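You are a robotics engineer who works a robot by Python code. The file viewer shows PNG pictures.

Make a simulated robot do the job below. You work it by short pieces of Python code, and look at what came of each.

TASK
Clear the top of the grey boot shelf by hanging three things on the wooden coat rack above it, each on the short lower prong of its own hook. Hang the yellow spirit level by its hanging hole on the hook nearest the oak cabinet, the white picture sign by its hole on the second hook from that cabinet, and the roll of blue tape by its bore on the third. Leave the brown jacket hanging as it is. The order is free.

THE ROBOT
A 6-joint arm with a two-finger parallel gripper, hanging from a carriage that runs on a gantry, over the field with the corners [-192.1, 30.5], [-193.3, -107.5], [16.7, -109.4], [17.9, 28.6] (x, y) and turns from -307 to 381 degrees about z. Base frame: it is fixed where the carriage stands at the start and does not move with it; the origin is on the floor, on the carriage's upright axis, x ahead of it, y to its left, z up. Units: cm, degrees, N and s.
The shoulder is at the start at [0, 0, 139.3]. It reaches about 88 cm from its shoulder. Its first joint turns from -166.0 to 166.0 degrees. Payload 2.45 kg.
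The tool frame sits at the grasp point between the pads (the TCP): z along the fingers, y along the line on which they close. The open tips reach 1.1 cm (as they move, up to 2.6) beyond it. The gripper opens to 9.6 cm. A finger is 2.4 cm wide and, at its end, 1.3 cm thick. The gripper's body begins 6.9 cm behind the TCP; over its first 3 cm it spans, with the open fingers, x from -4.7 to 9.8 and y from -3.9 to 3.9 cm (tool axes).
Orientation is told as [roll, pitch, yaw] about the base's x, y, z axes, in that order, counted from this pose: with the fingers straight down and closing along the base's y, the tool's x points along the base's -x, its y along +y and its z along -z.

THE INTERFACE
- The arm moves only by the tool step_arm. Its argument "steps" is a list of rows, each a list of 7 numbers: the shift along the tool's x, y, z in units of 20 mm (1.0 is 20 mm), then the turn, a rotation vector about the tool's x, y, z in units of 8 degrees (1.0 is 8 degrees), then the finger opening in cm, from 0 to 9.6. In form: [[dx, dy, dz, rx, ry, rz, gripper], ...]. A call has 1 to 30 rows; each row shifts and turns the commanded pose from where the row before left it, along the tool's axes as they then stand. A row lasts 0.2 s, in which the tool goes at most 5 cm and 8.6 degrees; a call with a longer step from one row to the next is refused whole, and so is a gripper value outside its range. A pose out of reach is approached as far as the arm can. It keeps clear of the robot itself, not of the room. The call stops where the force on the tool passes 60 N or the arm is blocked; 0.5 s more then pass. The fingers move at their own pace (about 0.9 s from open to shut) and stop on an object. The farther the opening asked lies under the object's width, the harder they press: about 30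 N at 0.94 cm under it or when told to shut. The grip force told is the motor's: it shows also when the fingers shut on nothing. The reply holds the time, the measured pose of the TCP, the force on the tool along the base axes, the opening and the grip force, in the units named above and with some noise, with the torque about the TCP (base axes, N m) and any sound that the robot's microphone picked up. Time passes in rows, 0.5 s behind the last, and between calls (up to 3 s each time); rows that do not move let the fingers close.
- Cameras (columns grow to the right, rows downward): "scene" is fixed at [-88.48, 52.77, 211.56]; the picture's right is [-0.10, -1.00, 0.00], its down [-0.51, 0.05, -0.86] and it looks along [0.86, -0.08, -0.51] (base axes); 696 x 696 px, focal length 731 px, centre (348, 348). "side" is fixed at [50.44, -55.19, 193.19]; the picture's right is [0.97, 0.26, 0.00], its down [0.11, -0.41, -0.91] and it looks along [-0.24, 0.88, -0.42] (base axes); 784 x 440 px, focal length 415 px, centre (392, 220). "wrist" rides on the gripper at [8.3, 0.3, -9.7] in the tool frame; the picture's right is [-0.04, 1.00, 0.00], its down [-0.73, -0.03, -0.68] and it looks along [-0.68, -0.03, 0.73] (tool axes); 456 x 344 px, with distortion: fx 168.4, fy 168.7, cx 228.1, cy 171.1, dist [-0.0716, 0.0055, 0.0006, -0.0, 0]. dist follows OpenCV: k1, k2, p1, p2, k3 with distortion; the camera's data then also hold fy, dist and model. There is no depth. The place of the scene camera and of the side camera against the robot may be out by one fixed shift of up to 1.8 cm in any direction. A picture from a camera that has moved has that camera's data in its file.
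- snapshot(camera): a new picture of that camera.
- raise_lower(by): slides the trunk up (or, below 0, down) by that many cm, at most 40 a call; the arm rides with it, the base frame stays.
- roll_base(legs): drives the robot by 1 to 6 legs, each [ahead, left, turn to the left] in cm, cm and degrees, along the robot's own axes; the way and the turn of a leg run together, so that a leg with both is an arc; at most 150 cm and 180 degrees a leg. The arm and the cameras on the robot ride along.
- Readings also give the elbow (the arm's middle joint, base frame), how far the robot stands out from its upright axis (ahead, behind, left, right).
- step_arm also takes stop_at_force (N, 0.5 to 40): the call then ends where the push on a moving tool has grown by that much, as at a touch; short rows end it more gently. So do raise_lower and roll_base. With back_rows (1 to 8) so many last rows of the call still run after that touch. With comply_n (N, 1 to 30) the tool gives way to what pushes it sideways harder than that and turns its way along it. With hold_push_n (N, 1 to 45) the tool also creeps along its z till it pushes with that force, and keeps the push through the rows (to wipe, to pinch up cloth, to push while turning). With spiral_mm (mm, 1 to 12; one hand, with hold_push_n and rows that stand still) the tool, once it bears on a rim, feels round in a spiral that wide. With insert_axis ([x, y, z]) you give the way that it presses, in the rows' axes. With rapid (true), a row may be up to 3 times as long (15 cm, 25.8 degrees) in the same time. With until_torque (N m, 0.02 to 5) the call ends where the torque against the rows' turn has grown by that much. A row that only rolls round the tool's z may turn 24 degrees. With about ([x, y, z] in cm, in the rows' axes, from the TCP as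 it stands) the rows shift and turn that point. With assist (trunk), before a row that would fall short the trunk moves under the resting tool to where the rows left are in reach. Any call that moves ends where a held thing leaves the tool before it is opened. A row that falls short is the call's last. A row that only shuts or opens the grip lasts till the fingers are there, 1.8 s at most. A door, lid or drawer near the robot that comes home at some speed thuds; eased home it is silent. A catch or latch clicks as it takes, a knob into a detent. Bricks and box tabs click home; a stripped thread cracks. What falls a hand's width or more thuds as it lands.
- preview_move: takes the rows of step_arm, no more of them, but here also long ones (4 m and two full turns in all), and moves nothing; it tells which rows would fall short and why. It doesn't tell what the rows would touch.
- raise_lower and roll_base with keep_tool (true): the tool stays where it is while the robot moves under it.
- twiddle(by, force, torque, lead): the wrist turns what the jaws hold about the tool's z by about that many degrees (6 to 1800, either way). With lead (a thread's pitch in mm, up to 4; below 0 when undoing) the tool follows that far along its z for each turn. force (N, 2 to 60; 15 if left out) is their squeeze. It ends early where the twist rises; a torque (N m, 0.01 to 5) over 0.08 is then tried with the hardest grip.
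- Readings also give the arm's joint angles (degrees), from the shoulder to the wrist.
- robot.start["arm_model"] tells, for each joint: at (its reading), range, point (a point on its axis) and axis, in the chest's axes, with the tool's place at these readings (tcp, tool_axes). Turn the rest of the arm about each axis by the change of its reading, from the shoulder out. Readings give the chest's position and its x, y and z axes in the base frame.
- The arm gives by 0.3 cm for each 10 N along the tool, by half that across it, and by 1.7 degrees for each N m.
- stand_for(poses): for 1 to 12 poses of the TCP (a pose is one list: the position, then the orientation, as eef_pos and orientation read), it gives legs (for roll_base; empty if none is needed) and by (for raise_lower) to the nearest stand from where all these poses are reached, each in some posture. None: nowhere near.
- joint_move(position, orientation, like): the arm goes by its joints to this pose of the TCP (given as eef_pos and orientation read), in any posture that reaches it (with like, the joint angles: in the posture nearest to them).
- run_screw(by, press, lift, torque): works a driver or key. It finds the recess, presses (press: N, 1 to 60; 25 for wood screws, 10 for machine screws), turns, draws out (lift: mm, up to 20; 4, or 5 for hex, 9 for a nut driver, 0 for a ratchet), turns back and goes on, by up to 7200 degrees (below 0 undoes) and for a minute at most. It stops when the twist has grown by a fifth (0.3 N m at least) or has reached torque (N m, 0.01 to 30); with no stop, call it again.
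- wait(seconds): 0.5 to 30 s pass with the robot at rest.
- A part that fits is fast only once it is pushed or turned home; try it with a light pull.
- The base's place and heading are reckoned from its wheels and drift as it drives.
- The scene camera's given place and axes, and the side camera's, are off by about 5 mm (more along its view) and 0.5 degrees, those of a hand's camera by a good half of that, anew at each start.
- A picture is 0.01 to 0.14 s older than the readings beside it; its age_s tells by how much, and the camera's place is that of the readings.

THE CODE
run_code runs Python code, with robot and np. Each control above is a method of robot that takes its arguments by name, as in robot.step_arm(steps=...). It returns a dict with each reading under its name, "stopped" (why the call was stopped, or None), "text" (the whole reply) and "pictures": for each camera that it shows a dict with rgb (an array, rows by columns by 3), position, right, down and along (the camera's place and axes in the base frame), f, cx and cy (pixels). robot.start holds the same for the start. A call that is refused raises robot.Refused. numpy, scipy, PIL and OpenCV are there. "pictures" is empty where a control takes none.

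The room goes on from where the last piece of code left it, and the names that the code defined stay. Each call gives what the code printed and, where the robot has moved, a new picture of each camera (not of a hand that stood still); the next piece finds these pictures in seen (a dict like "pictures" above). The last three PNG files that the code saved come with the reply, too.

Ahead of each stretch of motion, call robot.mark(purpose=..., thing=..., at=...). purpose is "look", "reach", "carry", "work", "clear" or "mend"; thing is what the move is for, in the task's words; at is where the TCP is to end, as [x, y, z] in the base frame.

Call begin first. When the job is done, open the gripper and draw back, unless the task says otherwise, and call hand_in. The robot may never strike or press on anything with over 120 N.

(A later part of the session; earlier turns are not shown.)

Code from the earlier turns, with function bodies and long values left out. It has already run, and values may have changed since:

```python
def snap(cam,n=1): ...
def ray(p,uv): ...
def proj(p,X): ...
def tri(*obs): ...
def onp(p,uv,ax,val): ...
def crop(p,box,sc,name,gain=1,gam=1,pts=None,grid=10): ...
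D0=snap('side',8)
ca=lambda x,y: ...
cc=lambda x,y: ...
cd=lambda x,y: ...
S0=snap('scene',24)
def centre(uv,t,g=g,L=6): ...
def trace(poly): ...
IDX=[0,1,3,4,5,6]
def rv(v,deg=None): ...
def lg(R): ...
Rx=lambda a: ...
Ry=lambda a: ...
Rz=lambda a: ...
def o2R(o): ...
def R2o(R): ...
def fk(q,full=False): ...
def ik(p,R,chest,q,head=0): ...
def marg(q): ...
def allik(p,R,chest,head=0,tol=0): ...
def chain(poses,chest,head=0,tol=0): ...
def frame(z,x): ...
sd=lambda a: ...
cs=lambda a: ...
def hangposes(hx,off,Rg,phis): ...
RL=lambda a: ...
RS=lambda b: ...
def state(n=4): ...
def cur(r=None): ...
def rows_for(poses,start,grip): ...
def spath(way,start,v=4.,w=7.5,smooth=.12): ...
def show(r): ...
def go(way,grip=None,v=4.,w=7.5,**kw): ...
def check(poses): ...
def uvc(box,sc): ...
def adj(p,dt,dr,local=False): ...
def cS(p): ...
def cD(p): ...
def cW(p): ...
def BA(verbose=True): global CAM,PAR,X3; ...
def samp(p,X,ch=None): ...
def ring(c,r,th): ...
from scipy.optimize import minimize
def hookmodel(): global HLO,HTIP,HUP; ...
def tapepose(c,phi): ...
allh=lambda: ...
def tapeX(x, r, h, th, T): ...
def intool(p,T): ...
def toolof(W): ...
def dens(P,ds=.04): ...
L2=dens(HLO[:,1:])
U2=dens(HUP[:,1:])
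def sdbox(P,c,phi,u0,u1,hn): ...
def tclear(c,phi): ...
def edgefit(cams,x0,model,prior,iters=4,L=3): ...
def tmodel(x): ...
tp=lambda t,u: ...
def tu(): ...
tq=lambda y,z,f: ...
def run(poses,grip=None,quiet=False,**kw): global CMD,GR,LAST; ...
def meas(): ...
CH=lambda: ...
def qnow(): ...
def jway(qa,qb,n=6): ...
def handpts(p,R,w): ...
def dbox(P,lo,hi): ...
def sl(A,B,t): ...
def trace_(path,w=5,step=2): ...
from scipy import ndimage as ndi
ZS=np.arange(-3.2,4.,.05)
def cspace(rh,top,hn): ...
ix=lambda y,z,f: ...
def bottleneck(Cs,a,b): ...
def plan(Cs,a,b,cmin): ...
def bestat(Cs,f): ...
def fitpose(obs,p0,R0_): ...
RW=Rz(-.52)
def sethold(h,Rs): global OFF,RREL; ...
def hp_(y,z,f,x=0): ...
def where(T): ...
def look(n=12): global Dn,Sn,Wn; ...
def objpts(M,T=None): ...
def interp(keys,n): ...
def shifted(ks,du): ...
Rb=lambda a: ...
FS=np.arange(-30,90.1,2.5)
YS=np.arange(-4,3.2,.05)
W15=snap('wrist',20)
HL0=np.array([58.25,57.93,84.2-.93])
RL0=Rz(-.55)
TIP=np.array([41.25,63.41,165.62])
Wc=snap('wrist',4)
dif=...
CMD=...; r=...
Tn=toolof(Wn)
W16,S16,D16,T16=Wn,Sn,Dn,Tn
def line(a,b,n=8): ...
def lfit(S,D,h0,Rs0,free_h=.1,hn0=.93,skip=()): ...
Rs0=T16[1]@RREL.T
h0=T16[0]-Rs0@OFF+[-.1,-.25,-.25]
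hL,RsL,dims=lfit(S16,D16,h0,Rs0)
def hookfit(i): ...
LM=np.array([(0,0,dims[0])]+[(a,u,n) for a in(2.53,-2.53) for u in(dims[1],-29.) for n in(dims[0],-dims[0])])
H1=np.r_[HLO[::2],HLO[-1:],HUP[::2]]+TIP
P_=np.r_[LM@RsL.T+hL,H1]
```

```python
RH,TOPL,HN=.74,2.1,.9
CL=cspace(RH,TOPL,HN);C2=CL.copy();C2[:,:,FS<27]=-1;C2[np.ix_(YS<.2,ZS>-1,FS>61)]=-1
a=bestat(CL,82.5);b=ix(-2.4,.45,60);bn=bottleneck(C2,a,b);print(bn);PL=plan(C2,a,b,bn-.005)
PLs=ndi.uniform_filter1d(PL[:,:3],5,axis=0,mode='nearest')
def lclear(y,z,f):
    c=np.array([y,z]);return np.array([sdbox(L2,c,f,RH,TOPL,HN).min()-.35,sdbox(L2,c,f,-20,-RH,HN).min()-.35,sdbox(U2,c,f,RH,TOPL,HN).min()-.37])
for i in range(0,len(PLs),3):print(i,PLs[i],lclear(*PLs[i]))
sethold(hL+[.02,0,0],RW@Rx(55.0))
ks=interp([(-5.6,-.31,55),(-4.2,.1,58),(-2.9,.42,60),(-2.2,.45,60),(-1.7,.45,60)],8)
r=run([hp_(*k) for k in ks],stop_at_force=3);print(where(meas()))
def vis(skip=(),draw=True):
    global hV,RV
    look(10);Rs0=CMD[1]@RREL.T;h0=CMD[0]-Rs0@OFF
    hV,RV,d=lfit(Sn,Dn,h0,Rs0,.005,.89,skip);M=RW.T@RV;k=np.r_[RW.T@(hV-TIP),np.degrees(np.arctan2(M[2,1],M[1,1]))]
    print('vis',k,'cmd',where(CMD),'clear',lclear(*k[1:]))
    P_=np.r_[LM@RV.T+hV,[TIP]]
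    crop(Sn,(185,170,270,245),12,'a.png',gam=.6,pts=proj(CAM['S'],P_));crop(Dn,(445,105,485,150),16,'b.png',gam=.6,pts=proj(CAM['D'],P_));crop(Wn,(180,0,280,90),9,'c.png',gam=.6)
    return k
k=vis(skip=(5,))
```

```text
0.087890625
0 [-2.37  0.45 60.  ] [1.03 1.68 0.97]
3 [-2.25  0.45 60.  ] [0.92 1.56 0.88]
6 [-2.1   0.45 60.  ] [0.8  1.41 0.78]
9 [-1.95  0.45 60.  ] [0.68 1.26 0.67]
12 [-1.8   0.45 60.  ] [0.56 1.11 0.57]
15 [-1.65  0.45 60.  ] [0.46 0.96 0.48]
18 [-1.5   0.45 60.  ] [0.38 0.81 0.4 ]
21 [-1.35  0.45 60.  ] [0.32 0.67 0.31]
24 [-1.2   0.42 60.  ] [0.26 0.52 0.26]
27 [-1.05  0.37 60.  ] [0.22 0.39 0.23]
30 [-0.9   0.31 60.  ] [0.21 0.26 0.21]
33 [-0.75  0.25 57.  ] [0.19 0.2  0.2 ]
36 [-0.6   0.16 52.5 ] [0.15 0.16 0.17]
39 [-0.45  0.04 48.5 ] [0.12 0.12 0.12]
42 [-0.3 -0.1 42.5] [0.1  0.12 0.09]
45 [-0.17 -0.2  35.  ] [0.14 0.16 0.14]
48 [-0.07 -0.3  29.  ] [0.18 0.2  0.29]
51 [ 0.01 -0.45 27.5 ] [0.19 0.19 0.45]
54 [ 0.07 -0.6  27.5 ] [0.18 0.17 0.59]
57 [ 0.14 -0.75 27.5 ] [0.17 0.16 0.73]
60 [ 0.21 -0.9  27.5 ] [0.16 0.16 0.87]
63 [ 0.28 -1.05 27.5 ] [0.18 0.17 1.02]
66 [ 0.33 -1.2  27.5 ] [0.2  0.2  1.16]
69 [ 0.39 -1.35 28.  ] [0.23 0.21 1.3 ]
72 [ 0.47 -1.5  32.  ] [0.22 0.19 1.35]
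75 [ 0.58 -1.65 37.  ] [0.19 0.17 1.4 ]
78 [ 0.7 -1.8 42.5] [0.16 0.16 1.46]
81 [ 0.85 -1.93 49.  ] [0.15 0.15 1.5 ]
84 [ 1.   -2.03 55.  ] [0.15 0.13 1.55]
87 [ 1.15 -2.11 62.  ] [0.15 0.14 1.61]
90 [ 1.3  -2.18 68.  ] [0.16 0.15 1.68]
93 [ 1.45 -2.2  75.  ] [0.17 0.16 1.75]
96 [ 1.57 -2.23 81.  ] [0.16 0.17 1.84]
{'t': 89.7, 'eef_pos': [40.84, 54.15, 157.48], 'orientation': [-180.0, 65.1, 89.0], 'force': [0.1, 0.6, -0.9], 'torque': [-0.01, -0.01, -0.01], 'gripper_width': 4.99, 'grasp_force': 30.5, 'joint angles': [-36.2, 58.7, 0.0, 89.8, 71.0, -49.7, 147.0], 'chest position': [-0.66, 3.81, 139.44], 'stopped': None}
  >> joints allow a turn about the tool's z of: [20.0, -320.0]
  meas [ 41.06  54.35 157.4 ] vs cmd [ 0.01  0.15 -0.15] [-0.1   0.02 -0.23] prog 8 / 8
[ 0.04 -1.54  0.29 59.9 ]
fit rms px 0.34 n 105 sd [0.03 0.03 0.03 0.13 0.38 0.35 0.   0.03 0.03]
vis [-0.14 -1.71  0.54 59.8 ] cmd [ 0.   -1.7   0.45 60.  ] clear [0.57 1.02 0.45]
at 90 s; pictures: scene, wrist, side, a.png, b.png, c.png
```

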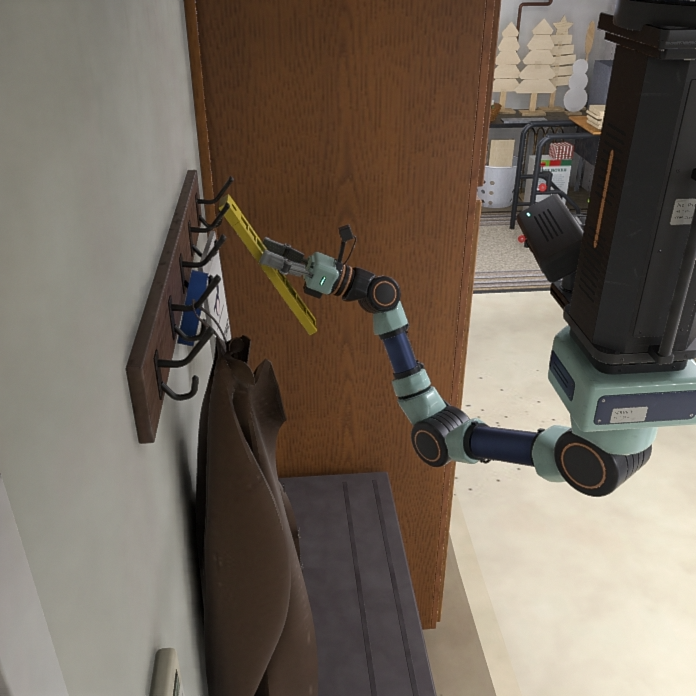

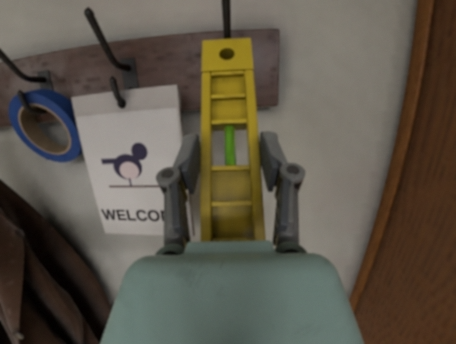

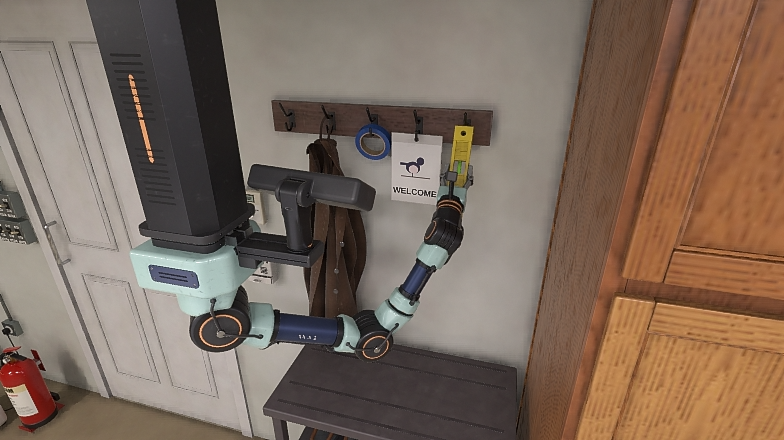

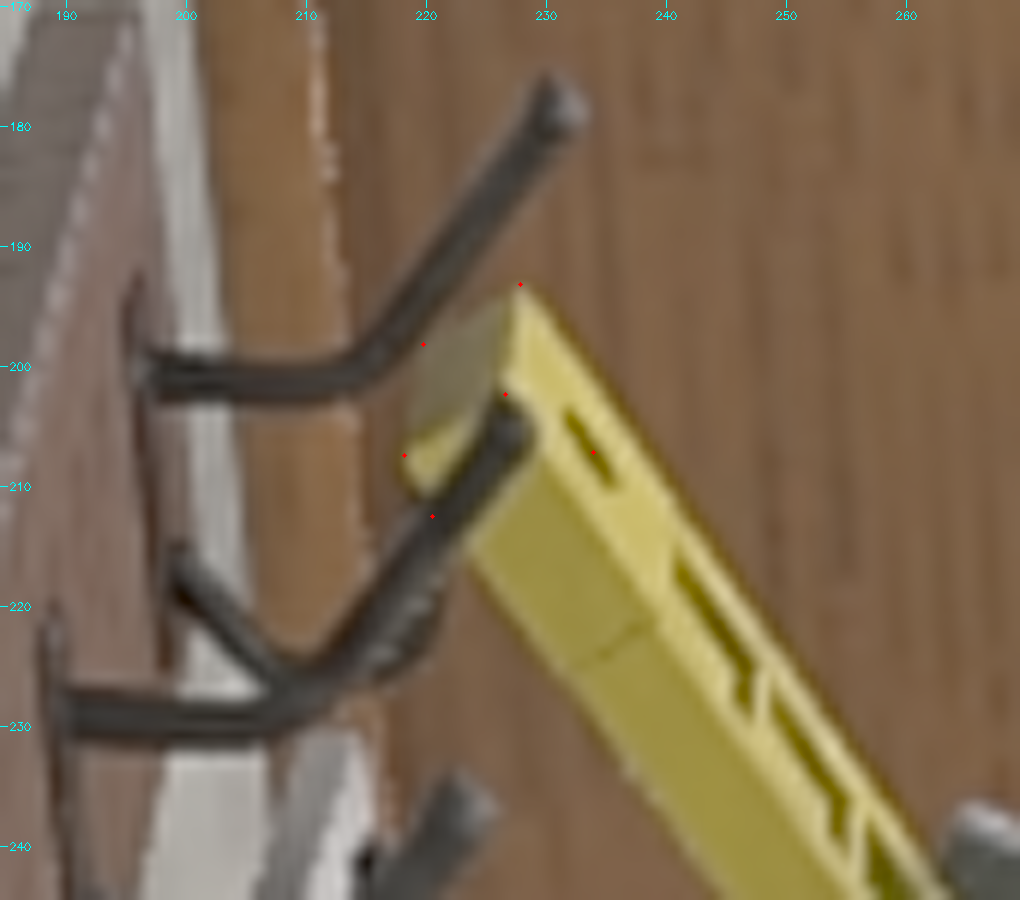

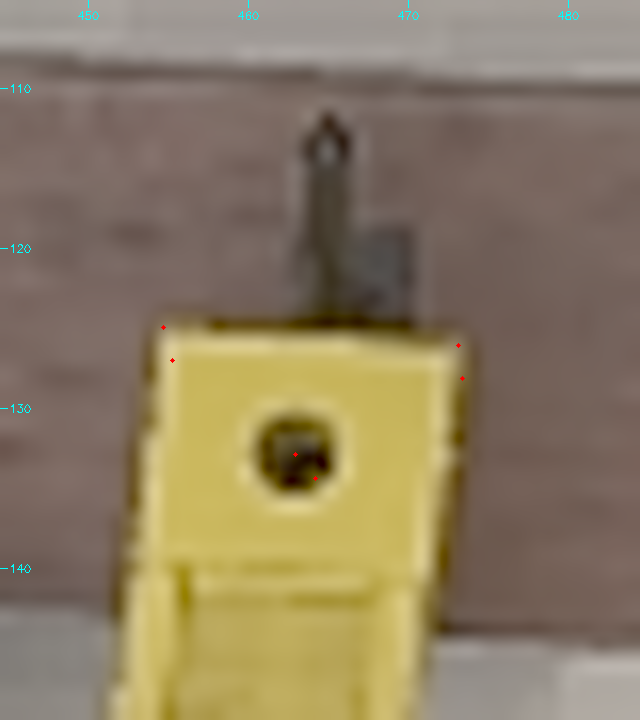

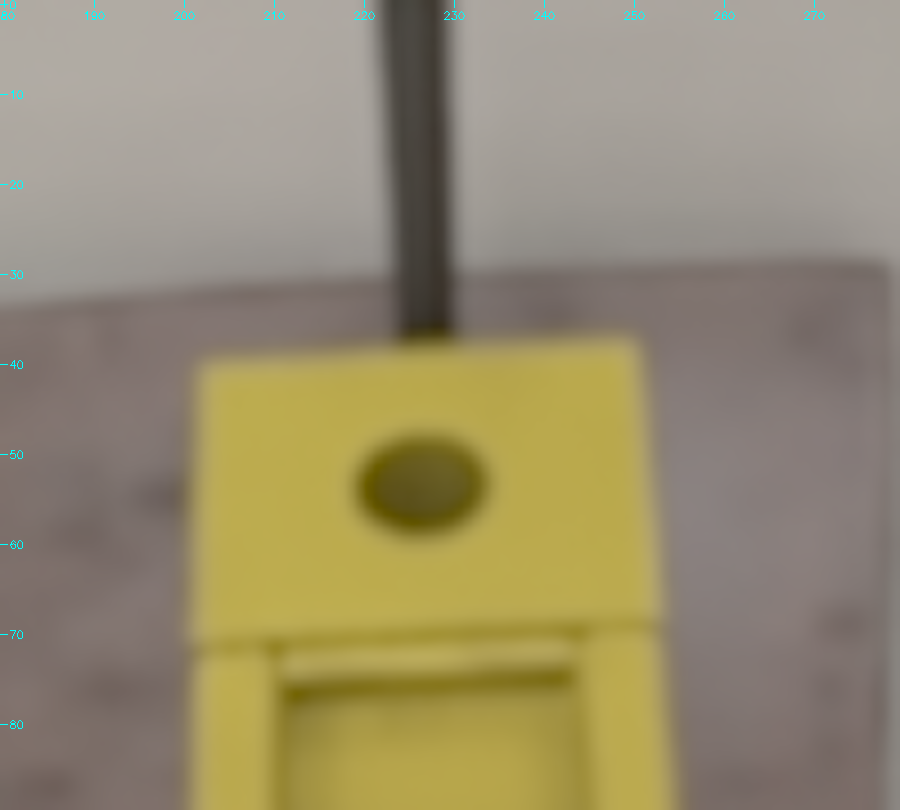

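```python
def correct(d):
    "d: where the hole really is, less where the command puts it"
    global OFF
    Rs=CMD[1]@RREL.T;OFF=OFF-Rs.T@RW@np.array(d,float)
correct([-.11,-.01,.07])
ps=[hp_(*PLs[i]) for i in(17,20,23,26,28,30,32,34,36,38)]
r=run(ps+ps[-1:]*3,stop_at_force=3.5);print(where(meas()));k=vis(skip=(4,5))
```

```text
{'t': 92.4, 'eef_pos': [41.01, 53.95, 158.34], 'orientation': [-179.3, 75.0, 89.7], 'force': [-0.6, -0.1, -1.8], 'torque': [0.03, 0.01, -0.03], 'gripper_width': 4.99, 'grasp_force': 29.8, 'joint angles': [-34.7, 63.9, 0.0, 89.4, 63.8, -60.9, 155.5], 'chest position': [-0.66, 3.81, 139.44], 'stopped': None}
  >> mean force: [-0.19, 0.16, -1.91]
  >> joints allow a turn about the tool's z of: [10.0, -320.0]
  meas [ 41.3   54.1  158.32] vs cmd [ 0.14  0.07 -0.22] [ 0.16  0.17 -0.24] prog 13 / 13
[ 0.19 -0.45 -0.11 50.16]
fit rms px 0.28 n 100 sd [0.03 0.04 0.03 0.15 0.42 0.37 0.   0.03 0.03]
vis [-0.01 -0.52  0.   49.92] cmd [-0.   -0.5   0.08 50.  ] clear [0.05 0.17 0.22]
at 92 s; pictures: scene, wrist, side, a.png, b.png, c.png
```

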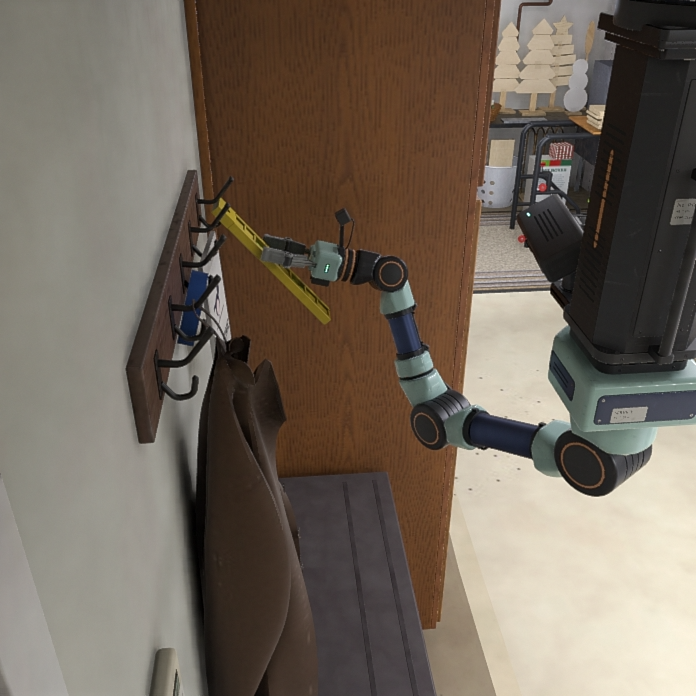

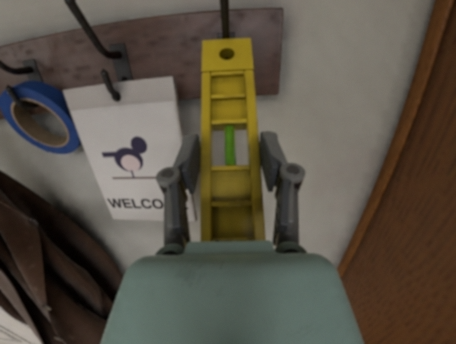

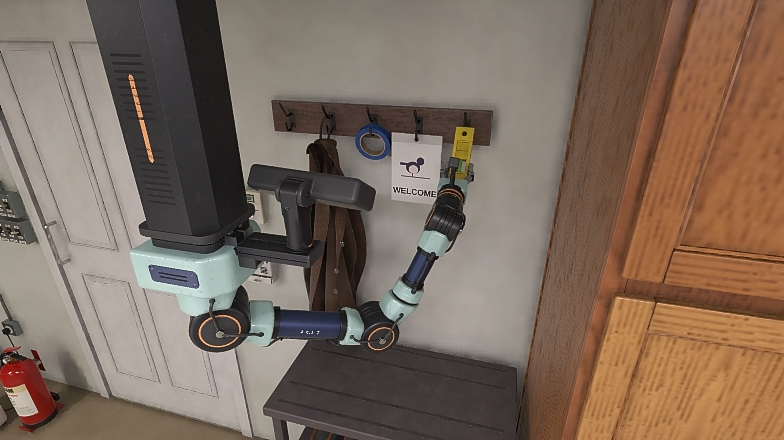

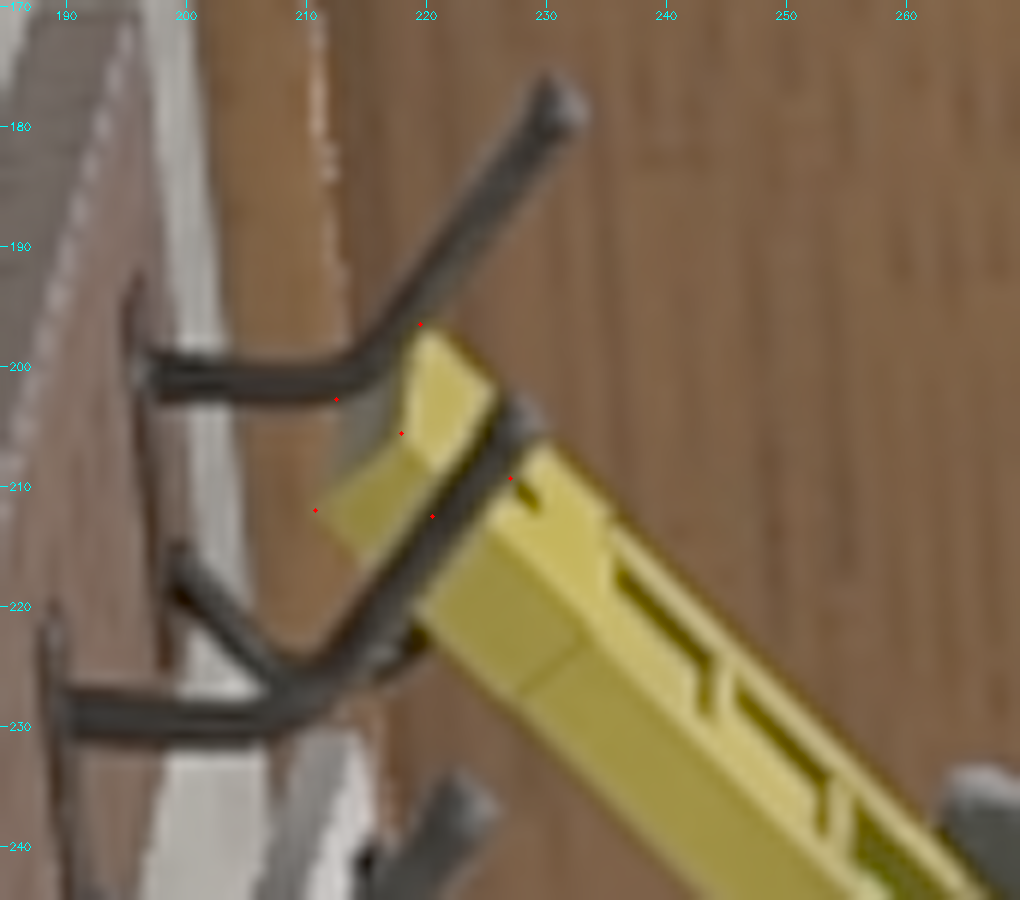

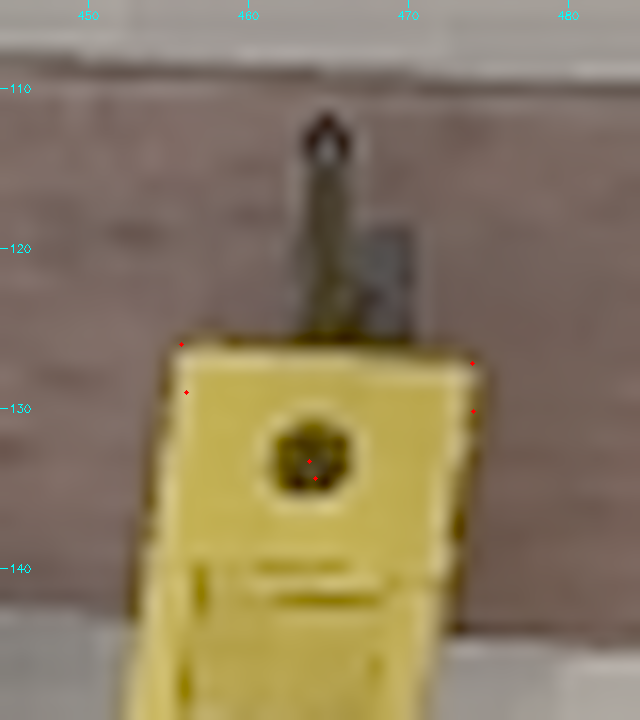

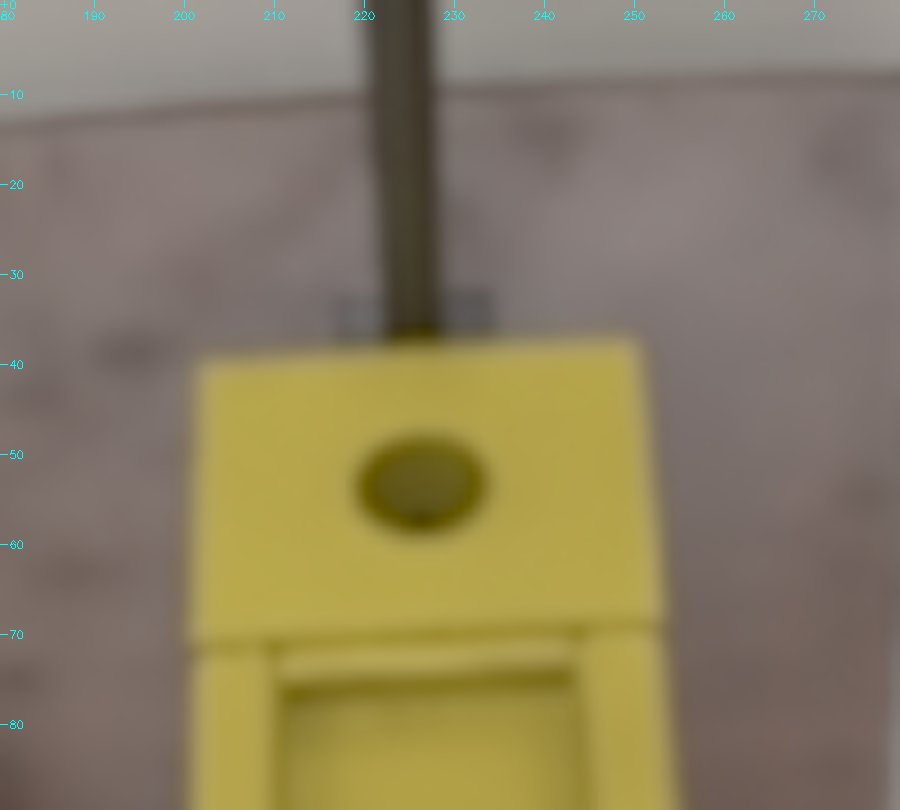

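```python
correct([.03,-.02,-.05])
ps=[hp_(*PLs[i]) for i in(39,40,41,42,43,44,45,46,47,49,51)]
r=run(ps+ps[-1:]*3,stop_at_force=3.5);print(where(meas()));k=vis(skip=(4,5))
```

```text
{'t': 95.4, 'eef_pos': [40.92, 52.52, 161.92], 'orientation': [1.4, 82.5, -89.3], 'force': [0.1, 0.3, -3.1], 'torque': [0.0, -0.04, 0.01], 'gripper_width': 4.99, 'grasp_force': 30.0, 'joint angles': [-32.8, 81.0, 0.0, 79.3, 55.9, -86.4, 163.4], 'chest position': [-0.66, 3.81, 139.44], 'stopped': None}
  >> mean force: [-0.04, 0.28, -1.62]
  >> joints allow a turn about the tool's z of: [0.0, -330.0]
  meas [ 41.21  52.66 161.86] vs cmd [ 0.1   0.15 -0.13] [-0.01 -0.03 -0.01] prog 14 / 14
[ 0.1   0.16 -0.59 27.49]
fit rms px 0.46 n 100 sd [0.04 0.07 0.03 0.26 0.54 0.69 0.   0.03 0.04]
vis [ 0.06  0.36 -0.45 27.68] cmd [-0.    0.01 -0.45 27.5 ] clear [ 0.5  -0.15  0.41]
at 95 s; pictures: scene, wrist, side, a.png, b.png, c.png
```

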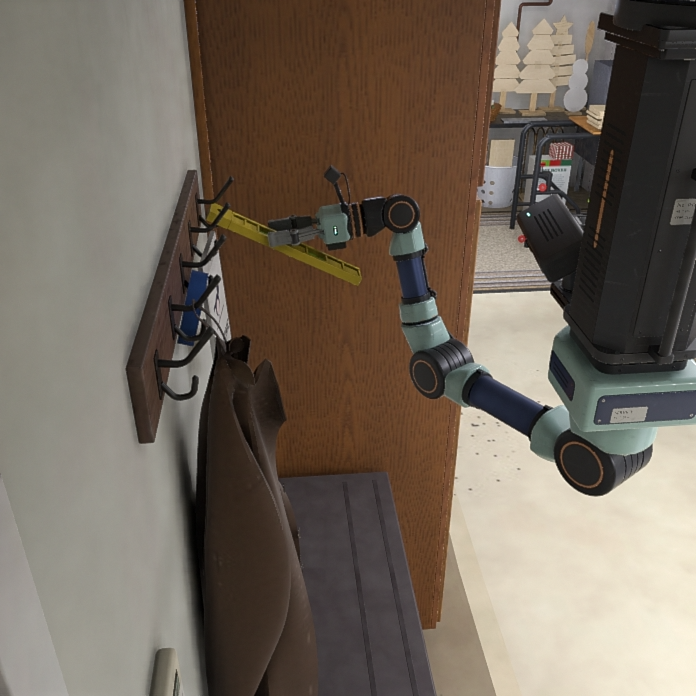

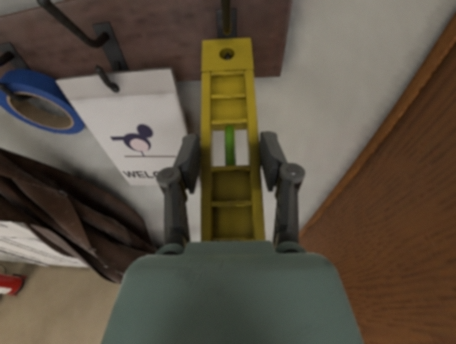

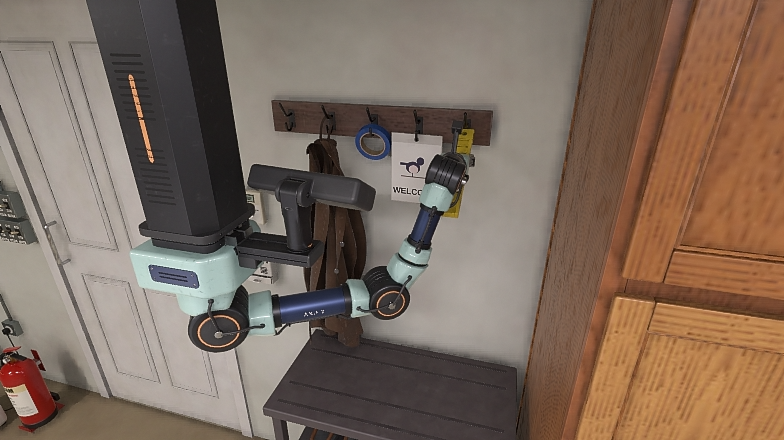

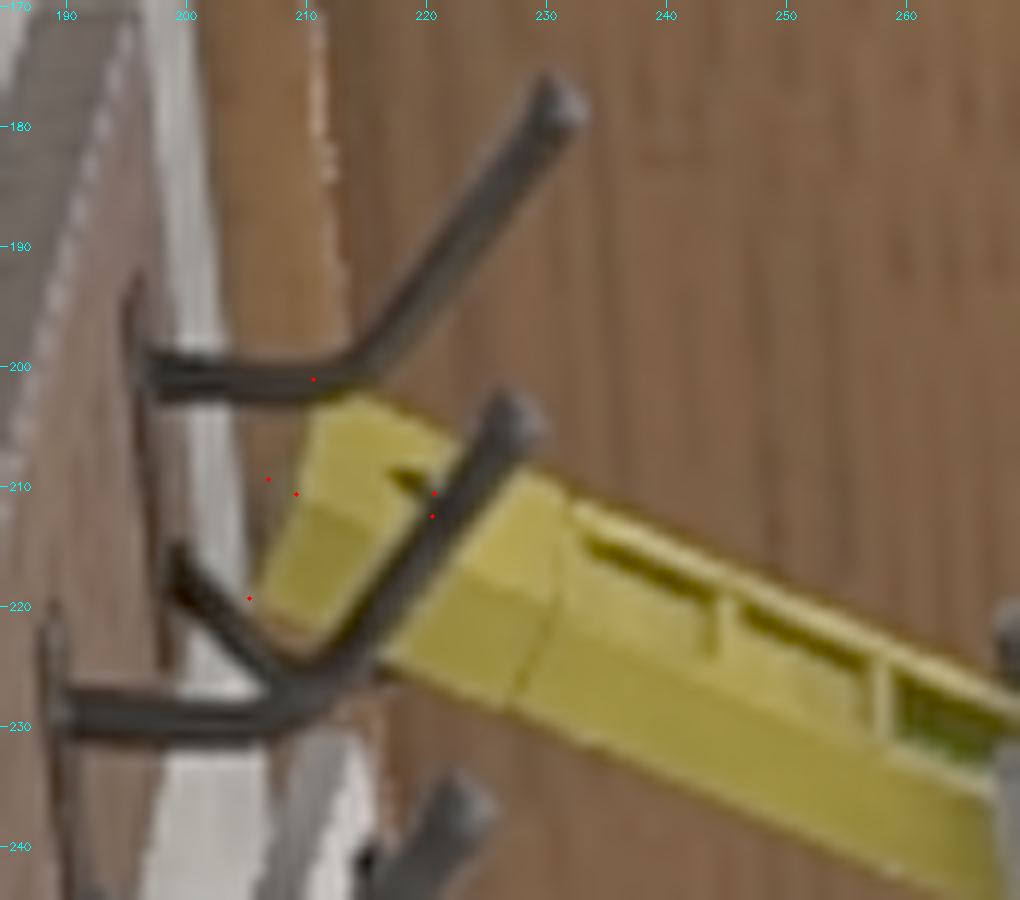

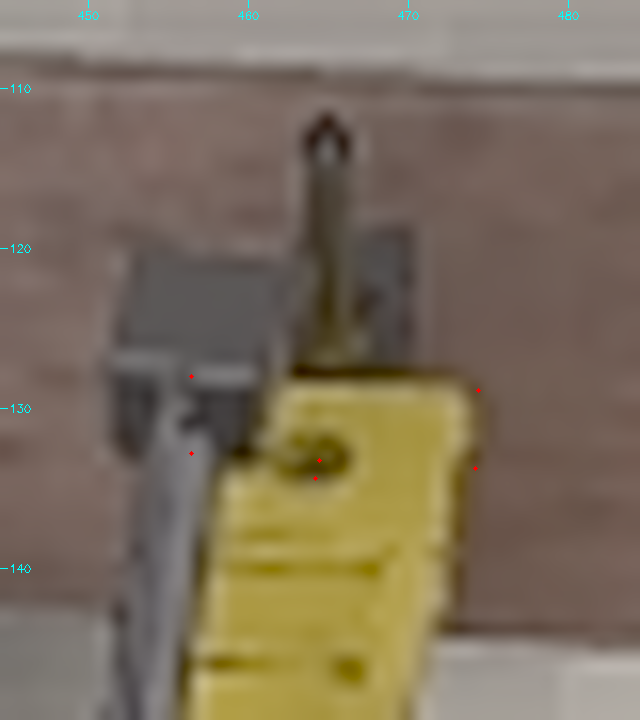

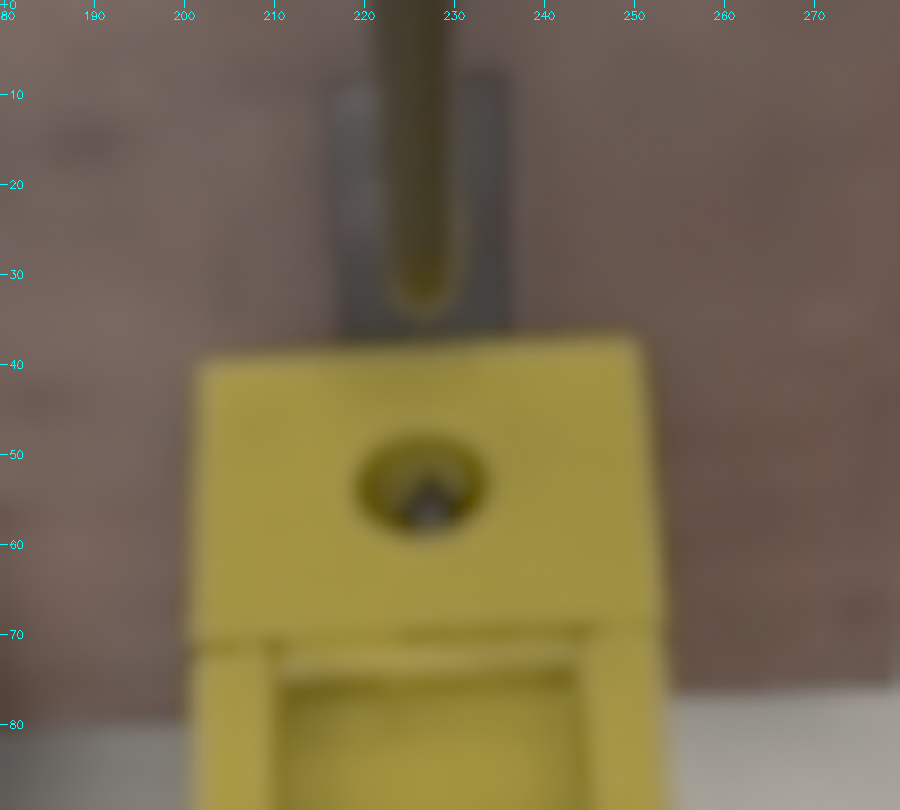

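```python
def sfit(S,xrel,edges):
    Rs0=CMD[1]@RREL.T;h0=CMD[0]-Rs0@OFF+[xrel,0,0];hn,top,a=.89,2.09,2.47
    def model(x):
        Rs=Rx(x[2]+1e-9)@Rs0;T=lambda P:P@Rs.T+h0+[0,x[0],x[1]]
        E_=[(line((-a,-3,-hn),(-a,-8,-hn),10),(0,0,-.2)),(line((-a,-14,-hn),(-a,-27,-hn),10),(0,0,-.2)),(line((a,-2,hn),(a,-7,hn),10),(0,0,.2)),(line((a,-22,hn),(a,-27,hn),6),(0,0,.2)),
            (line((-a,top,-.6),(-a,top,.6),8),(0,.2,0)),(line((-2.2,top,hn),(1,top,hn),8),(0,.2,0)),(line((-a,ULEN,-.6),(-a,ULEN,.6),8),(0,-.2,0))]
        return [(0,T(E_[j][0]),T(E_[j][0]+E_[j][1]),[.3,.6,0]) for j in edges]
    x=edgefit([cS(S)],np.zeros(3),model,np.array([.5,.5,1.]),L=2.5);return x
# tail end, from the unhidden picture
ULEN=-29.
def tailoff(S,h,Rs):
    u=np.arange(-29.8,-28,.01);v=np.mean([samp(cS(S),np.c_[np.full(len(u),-2.47),u,np.full(len(u),n)]@Rs.T+h,[.3,.6,0])**2.2 for n in(-.5,-.25,0,.25,.5)],0);g_=v[18:]-v[:-18];return u[g_.argmax()+9]
ULEN=tailoff(S16,hL,RsL);print(ULEN)
print(where(CMD),sfit(Sn,-.05,[0,1,2,3,4,5]),sfit(Sn,-.05,[0,1,2,3,6]))
```

```text
-28.749999999999837
fit rms px 0.16 n 55 sd [0.02 0.03 0.13]
fit rms px 0.14 n 47 sd [0.04 0.03 0.13]
[-0.    0.01 -0.45 27.5 ] [ 0.25  0.01 -0.12] [ 0.16 -0.04 -0.08]
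at 95 s; pictures: none, as the robot has not moved
```

```python
correct([-.06,.17,-.02])
ps=[hp_(*PLs[i]) for i in(53,56,59,62,65,68,70,72,74,75)]
r=run(ps+ps[-1:]*3,stop_at_force=3.5);print(where(meas()))
def vis2():
    look(10);x1=sfit(Sn,0,[0,1,2,3,4]);x2=sfit(Sn,0,[0,1,2,3,6]);k=where(CMD);x=(x1+x2)/2
    print('cmd',k,'d',x1,x2,'clear',lclear(*(k[1:]+x)))
    P_=np.r_[objpts(LM)+[0,x[0],x[1]],[TIP]]
    crop(Sn,(185,180,300,320),7,'a.png',gam=.6,pts=proj(CAM['S'],P_));crop(Wn,(180,0,280,90),8,'c.png',gam=.6);return x
x=vis2()
```

```text
{'t': 98.4, 'eef_pos': [41.12, 53.71, 158.86], 'orientation': [175.6, 88.0, 84.8], 'force': [0.3, 0.4, -0.9], 'torque': [0.01, 0.03, 0.01], 'gripper_width': 4.99, 'grasp_force': 29.5, 'joint angles': [-33.6, 71.3, 0.0, 86.1, 58.3, -75.5, 160.7], 'chest position': [-0.66, 3.81, 139.43], 'stopped': None}
  >> mean force: [0.09, 0.36, -1.38]
  >> joints allow a turn about the tool's z of: [10.0, -330.0]
  meas [ 41.14  53.73 158.99] vs cmd [-0.04  0.15 -0.03] [ 0.05 -0.   -0.08] prog 13 / 13
[-0.03  0.72 -1.67 37.05]
fit rms px 0.15 n 47 sd [0.03 0.03 0.12]
fit rms px 0.13 n 47 sd [0.04 0.03 0.12]
cmd [-0.    0.58 -1.65 37.  ] d [-0.01 -0.02 -0.06] [-0.07 -0.07 -0.07] clear [0.14 0.23 1.45]
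at 98 s; pictures: scene, wrist, side, a.png, c.png
```

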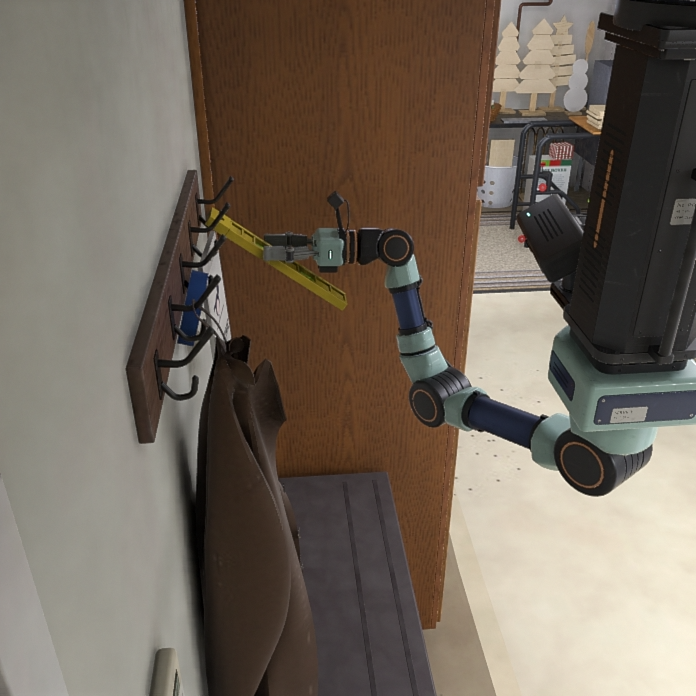

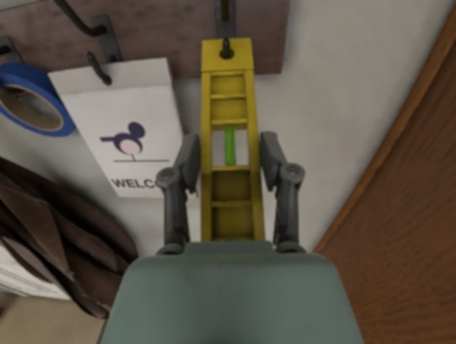

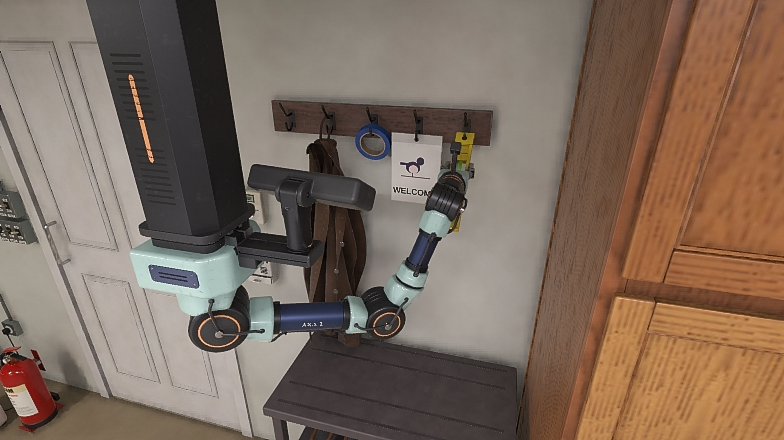

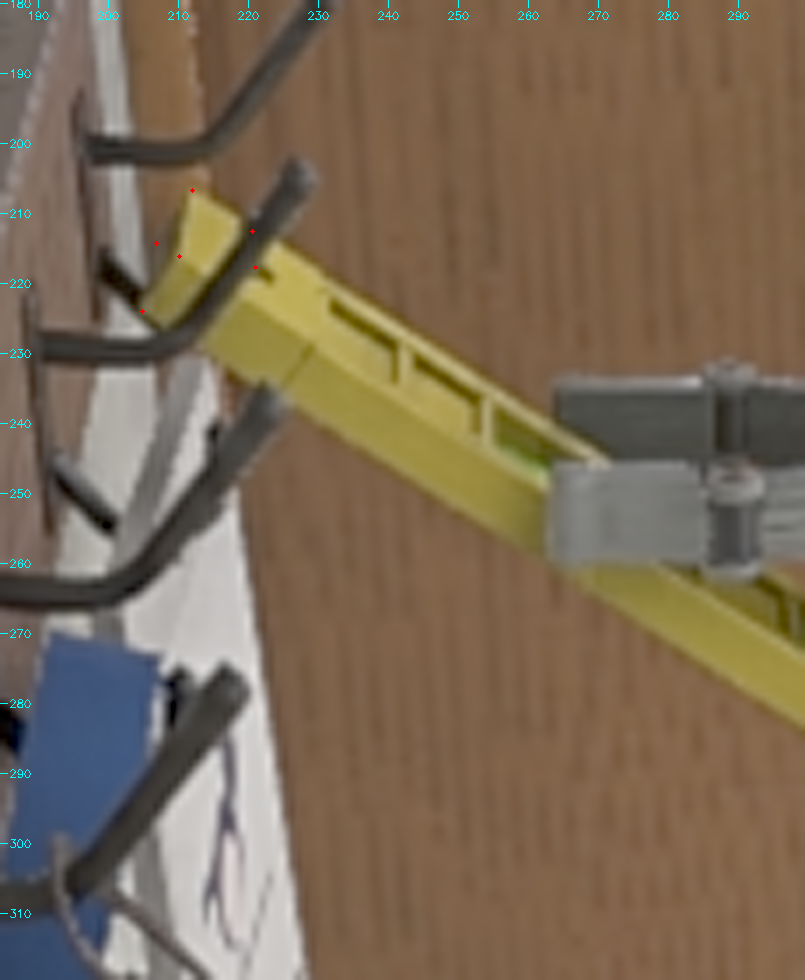

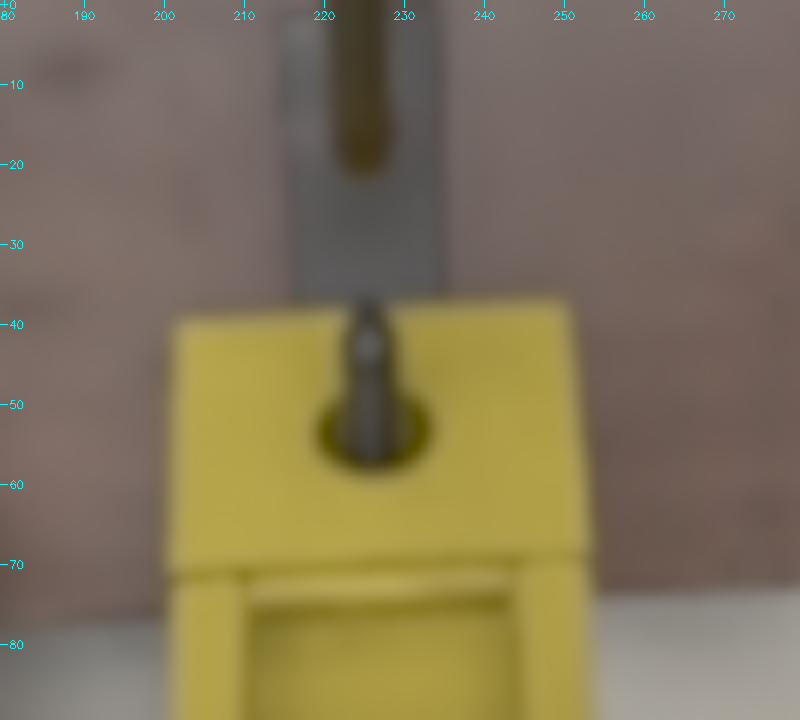

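```python
correct([.03,-.04,-.04])
idx=[76,77,78,79,80,81,82,83,84,85,86,87]
ps=[hp_(*shifted([PLs[i]],.07*min(1,(j+1)/7))[0]) for j,i in enumerate(idx)]
r=run(ps+ps[-1:]*3,stop_at_force=4);print(where(meas()));x=vis2()
```

```text
{'t': 101.6, 'eef_pos': [41.22, 57.24, 154.58], 'orientation': [179.7, 63.2, 88.9], 'force': [0.7, 1.5, -1.0], 'torque': [-0.15, 0.04, 0.0], 'gripper_width': 4.99, 'grasp_force': 29.9, 'joint angles': [-38.9, 56.9, 0.0, 84.7, 76.3, -45.0, 137.3], 'chest position': [-0.66, 3.81, 139.43], 'stopped': None}
  >> mean force: [0.49, 1.13, -1.72]
  >> joints allow a turn about the tool's z of: [30.0, -310.0]
  meas [ 41.25  57.33 154.66] vs cmd [ 0.06  0.06 -0.08] [-0.23 -0.03 -0.18] prog 15 / 15
[ 0.08  1.28 -2.16 61.77]
fit rms px 0.17 n 46 sd [0.03 0.03 0.12]
fit rms px 0.17 n 46 sd [0.03 0.04 0.12]
cmd [ 0.    1.18 -2.05 62.  ] d [-0.15 -0.05 -0.4 ] [-0.16 -0.05 -0.4 ] clear [0.04 0.18 1.61]
at 102 s; pictures: scene, wrist, side, a.png, c.png
```

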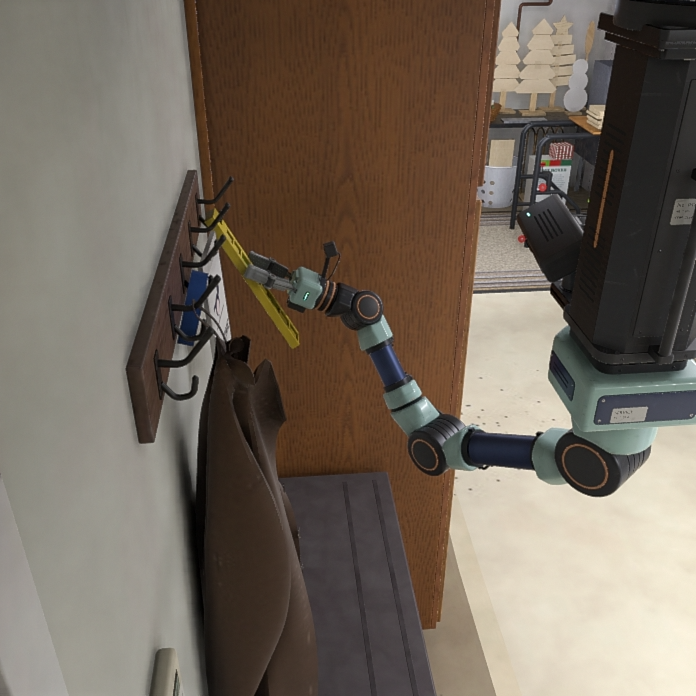

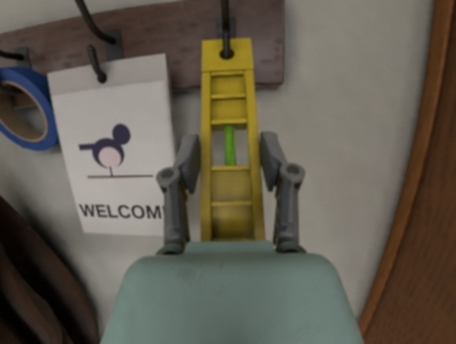

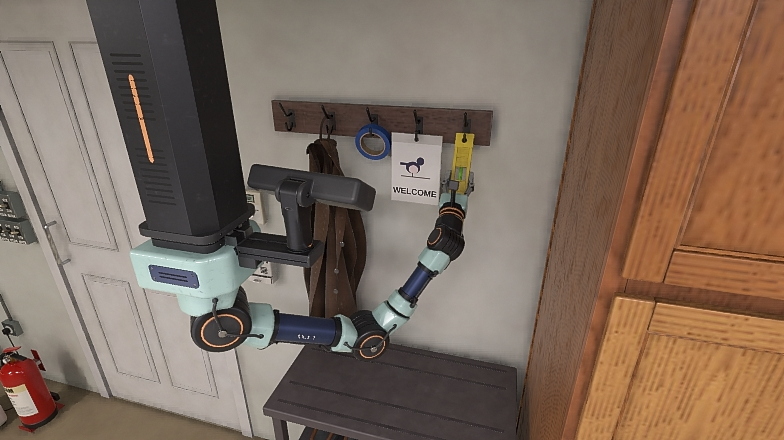

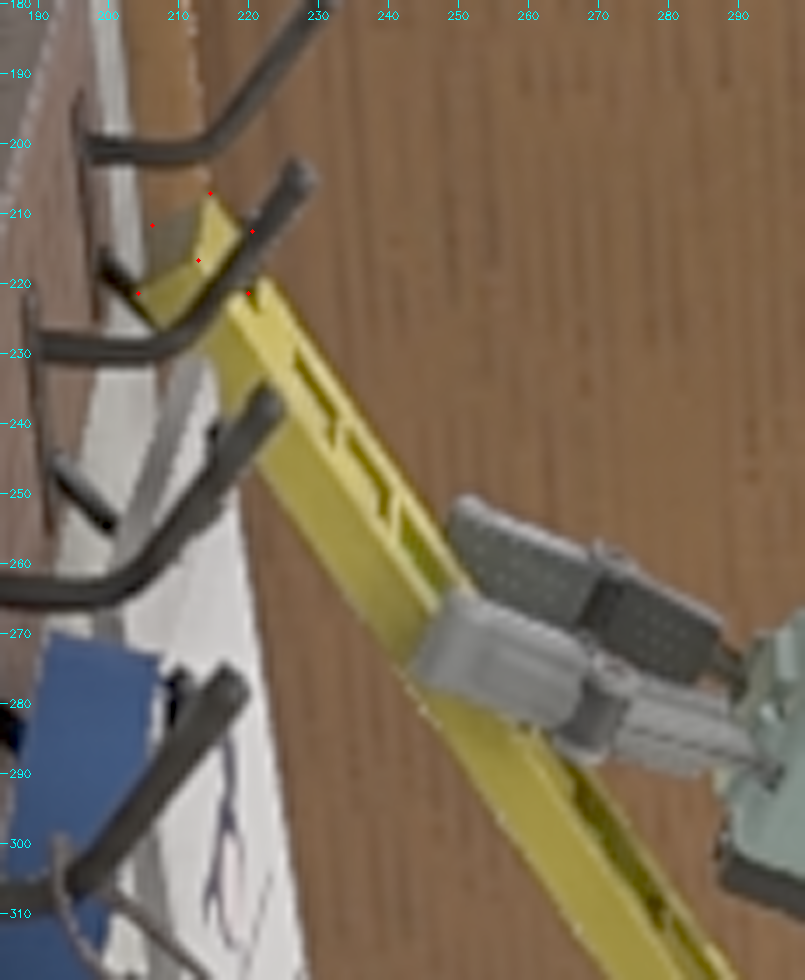

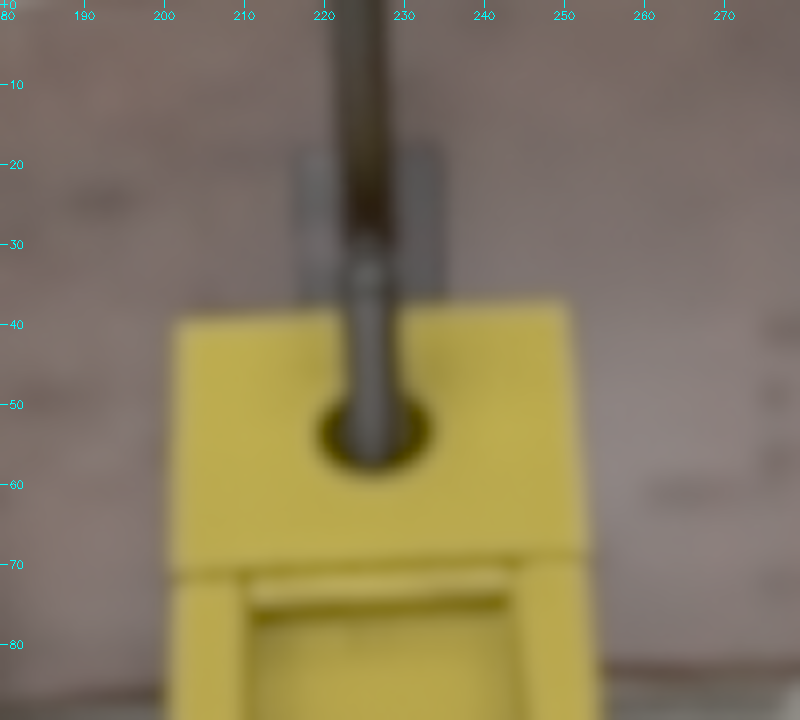

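```python
correct([0,-.15,-.04])
ks=[PLs[i] for i in range(88,97)]+[(1.62,-2.24,83),(1.66,-2.25,85)];print(lclear(*ks[-1]))
ps=[hp_(k[0]+.05*min(1,j/6),k[1],k[2]) for j,k in enumerate(ks)];check(ps)
r=run(ps+ps[-1:]*3,stop_at_force=4);print(where(meas()));look(8)
crop(Sn,(185,180,300,380),5,'a.png',gam=.6,pts=proj(CAM['S'],objpts(LM)));crop(Wn,(130,0,330,200),5,'c.png',gam=.6);crop(Dn,(420,105,500,230),8,'b.png',gam=.6)
```

```text
[0.16 0.17 1.88]
check n 11 margin 28.4 maxjump 8.0 [-46.  59.   0.  60. 136. -39.  73.]
{'t': 104.7, 'eef_pos': [41.4, 61.94, 152.27], 'orientation': [180.0, 39.9, 88.8], 'force': [-0.6, -0.4, -1.6], 'torque': [0.13, 0.04, 0.01], 'gripper_width': 4.99, 'grasp_force': 29.6, 'joint angles': [-46.4, 58.5, 0.0, 60.2, 135.9, -38.5, 72.4], 'chest position': [-0.66, 3.81, 139.44], 'stopped': None}
  >> mean force: [0.23, -0.63, -0.71]
  >> joints allow a turn about the tool's z of: [100.0, -240.0]
  meas [ 41.49  62.06 152.4 ] vs cmd [ 0.25  0.11 -0.07] [ 0.1  -0.13 -0.3 ] prog 14 / 14
[ 0.25  1.8  -2.32 85.1 ]
at 105 s; pictures: scene, wrist, side, a.png, c.png, b.png
```

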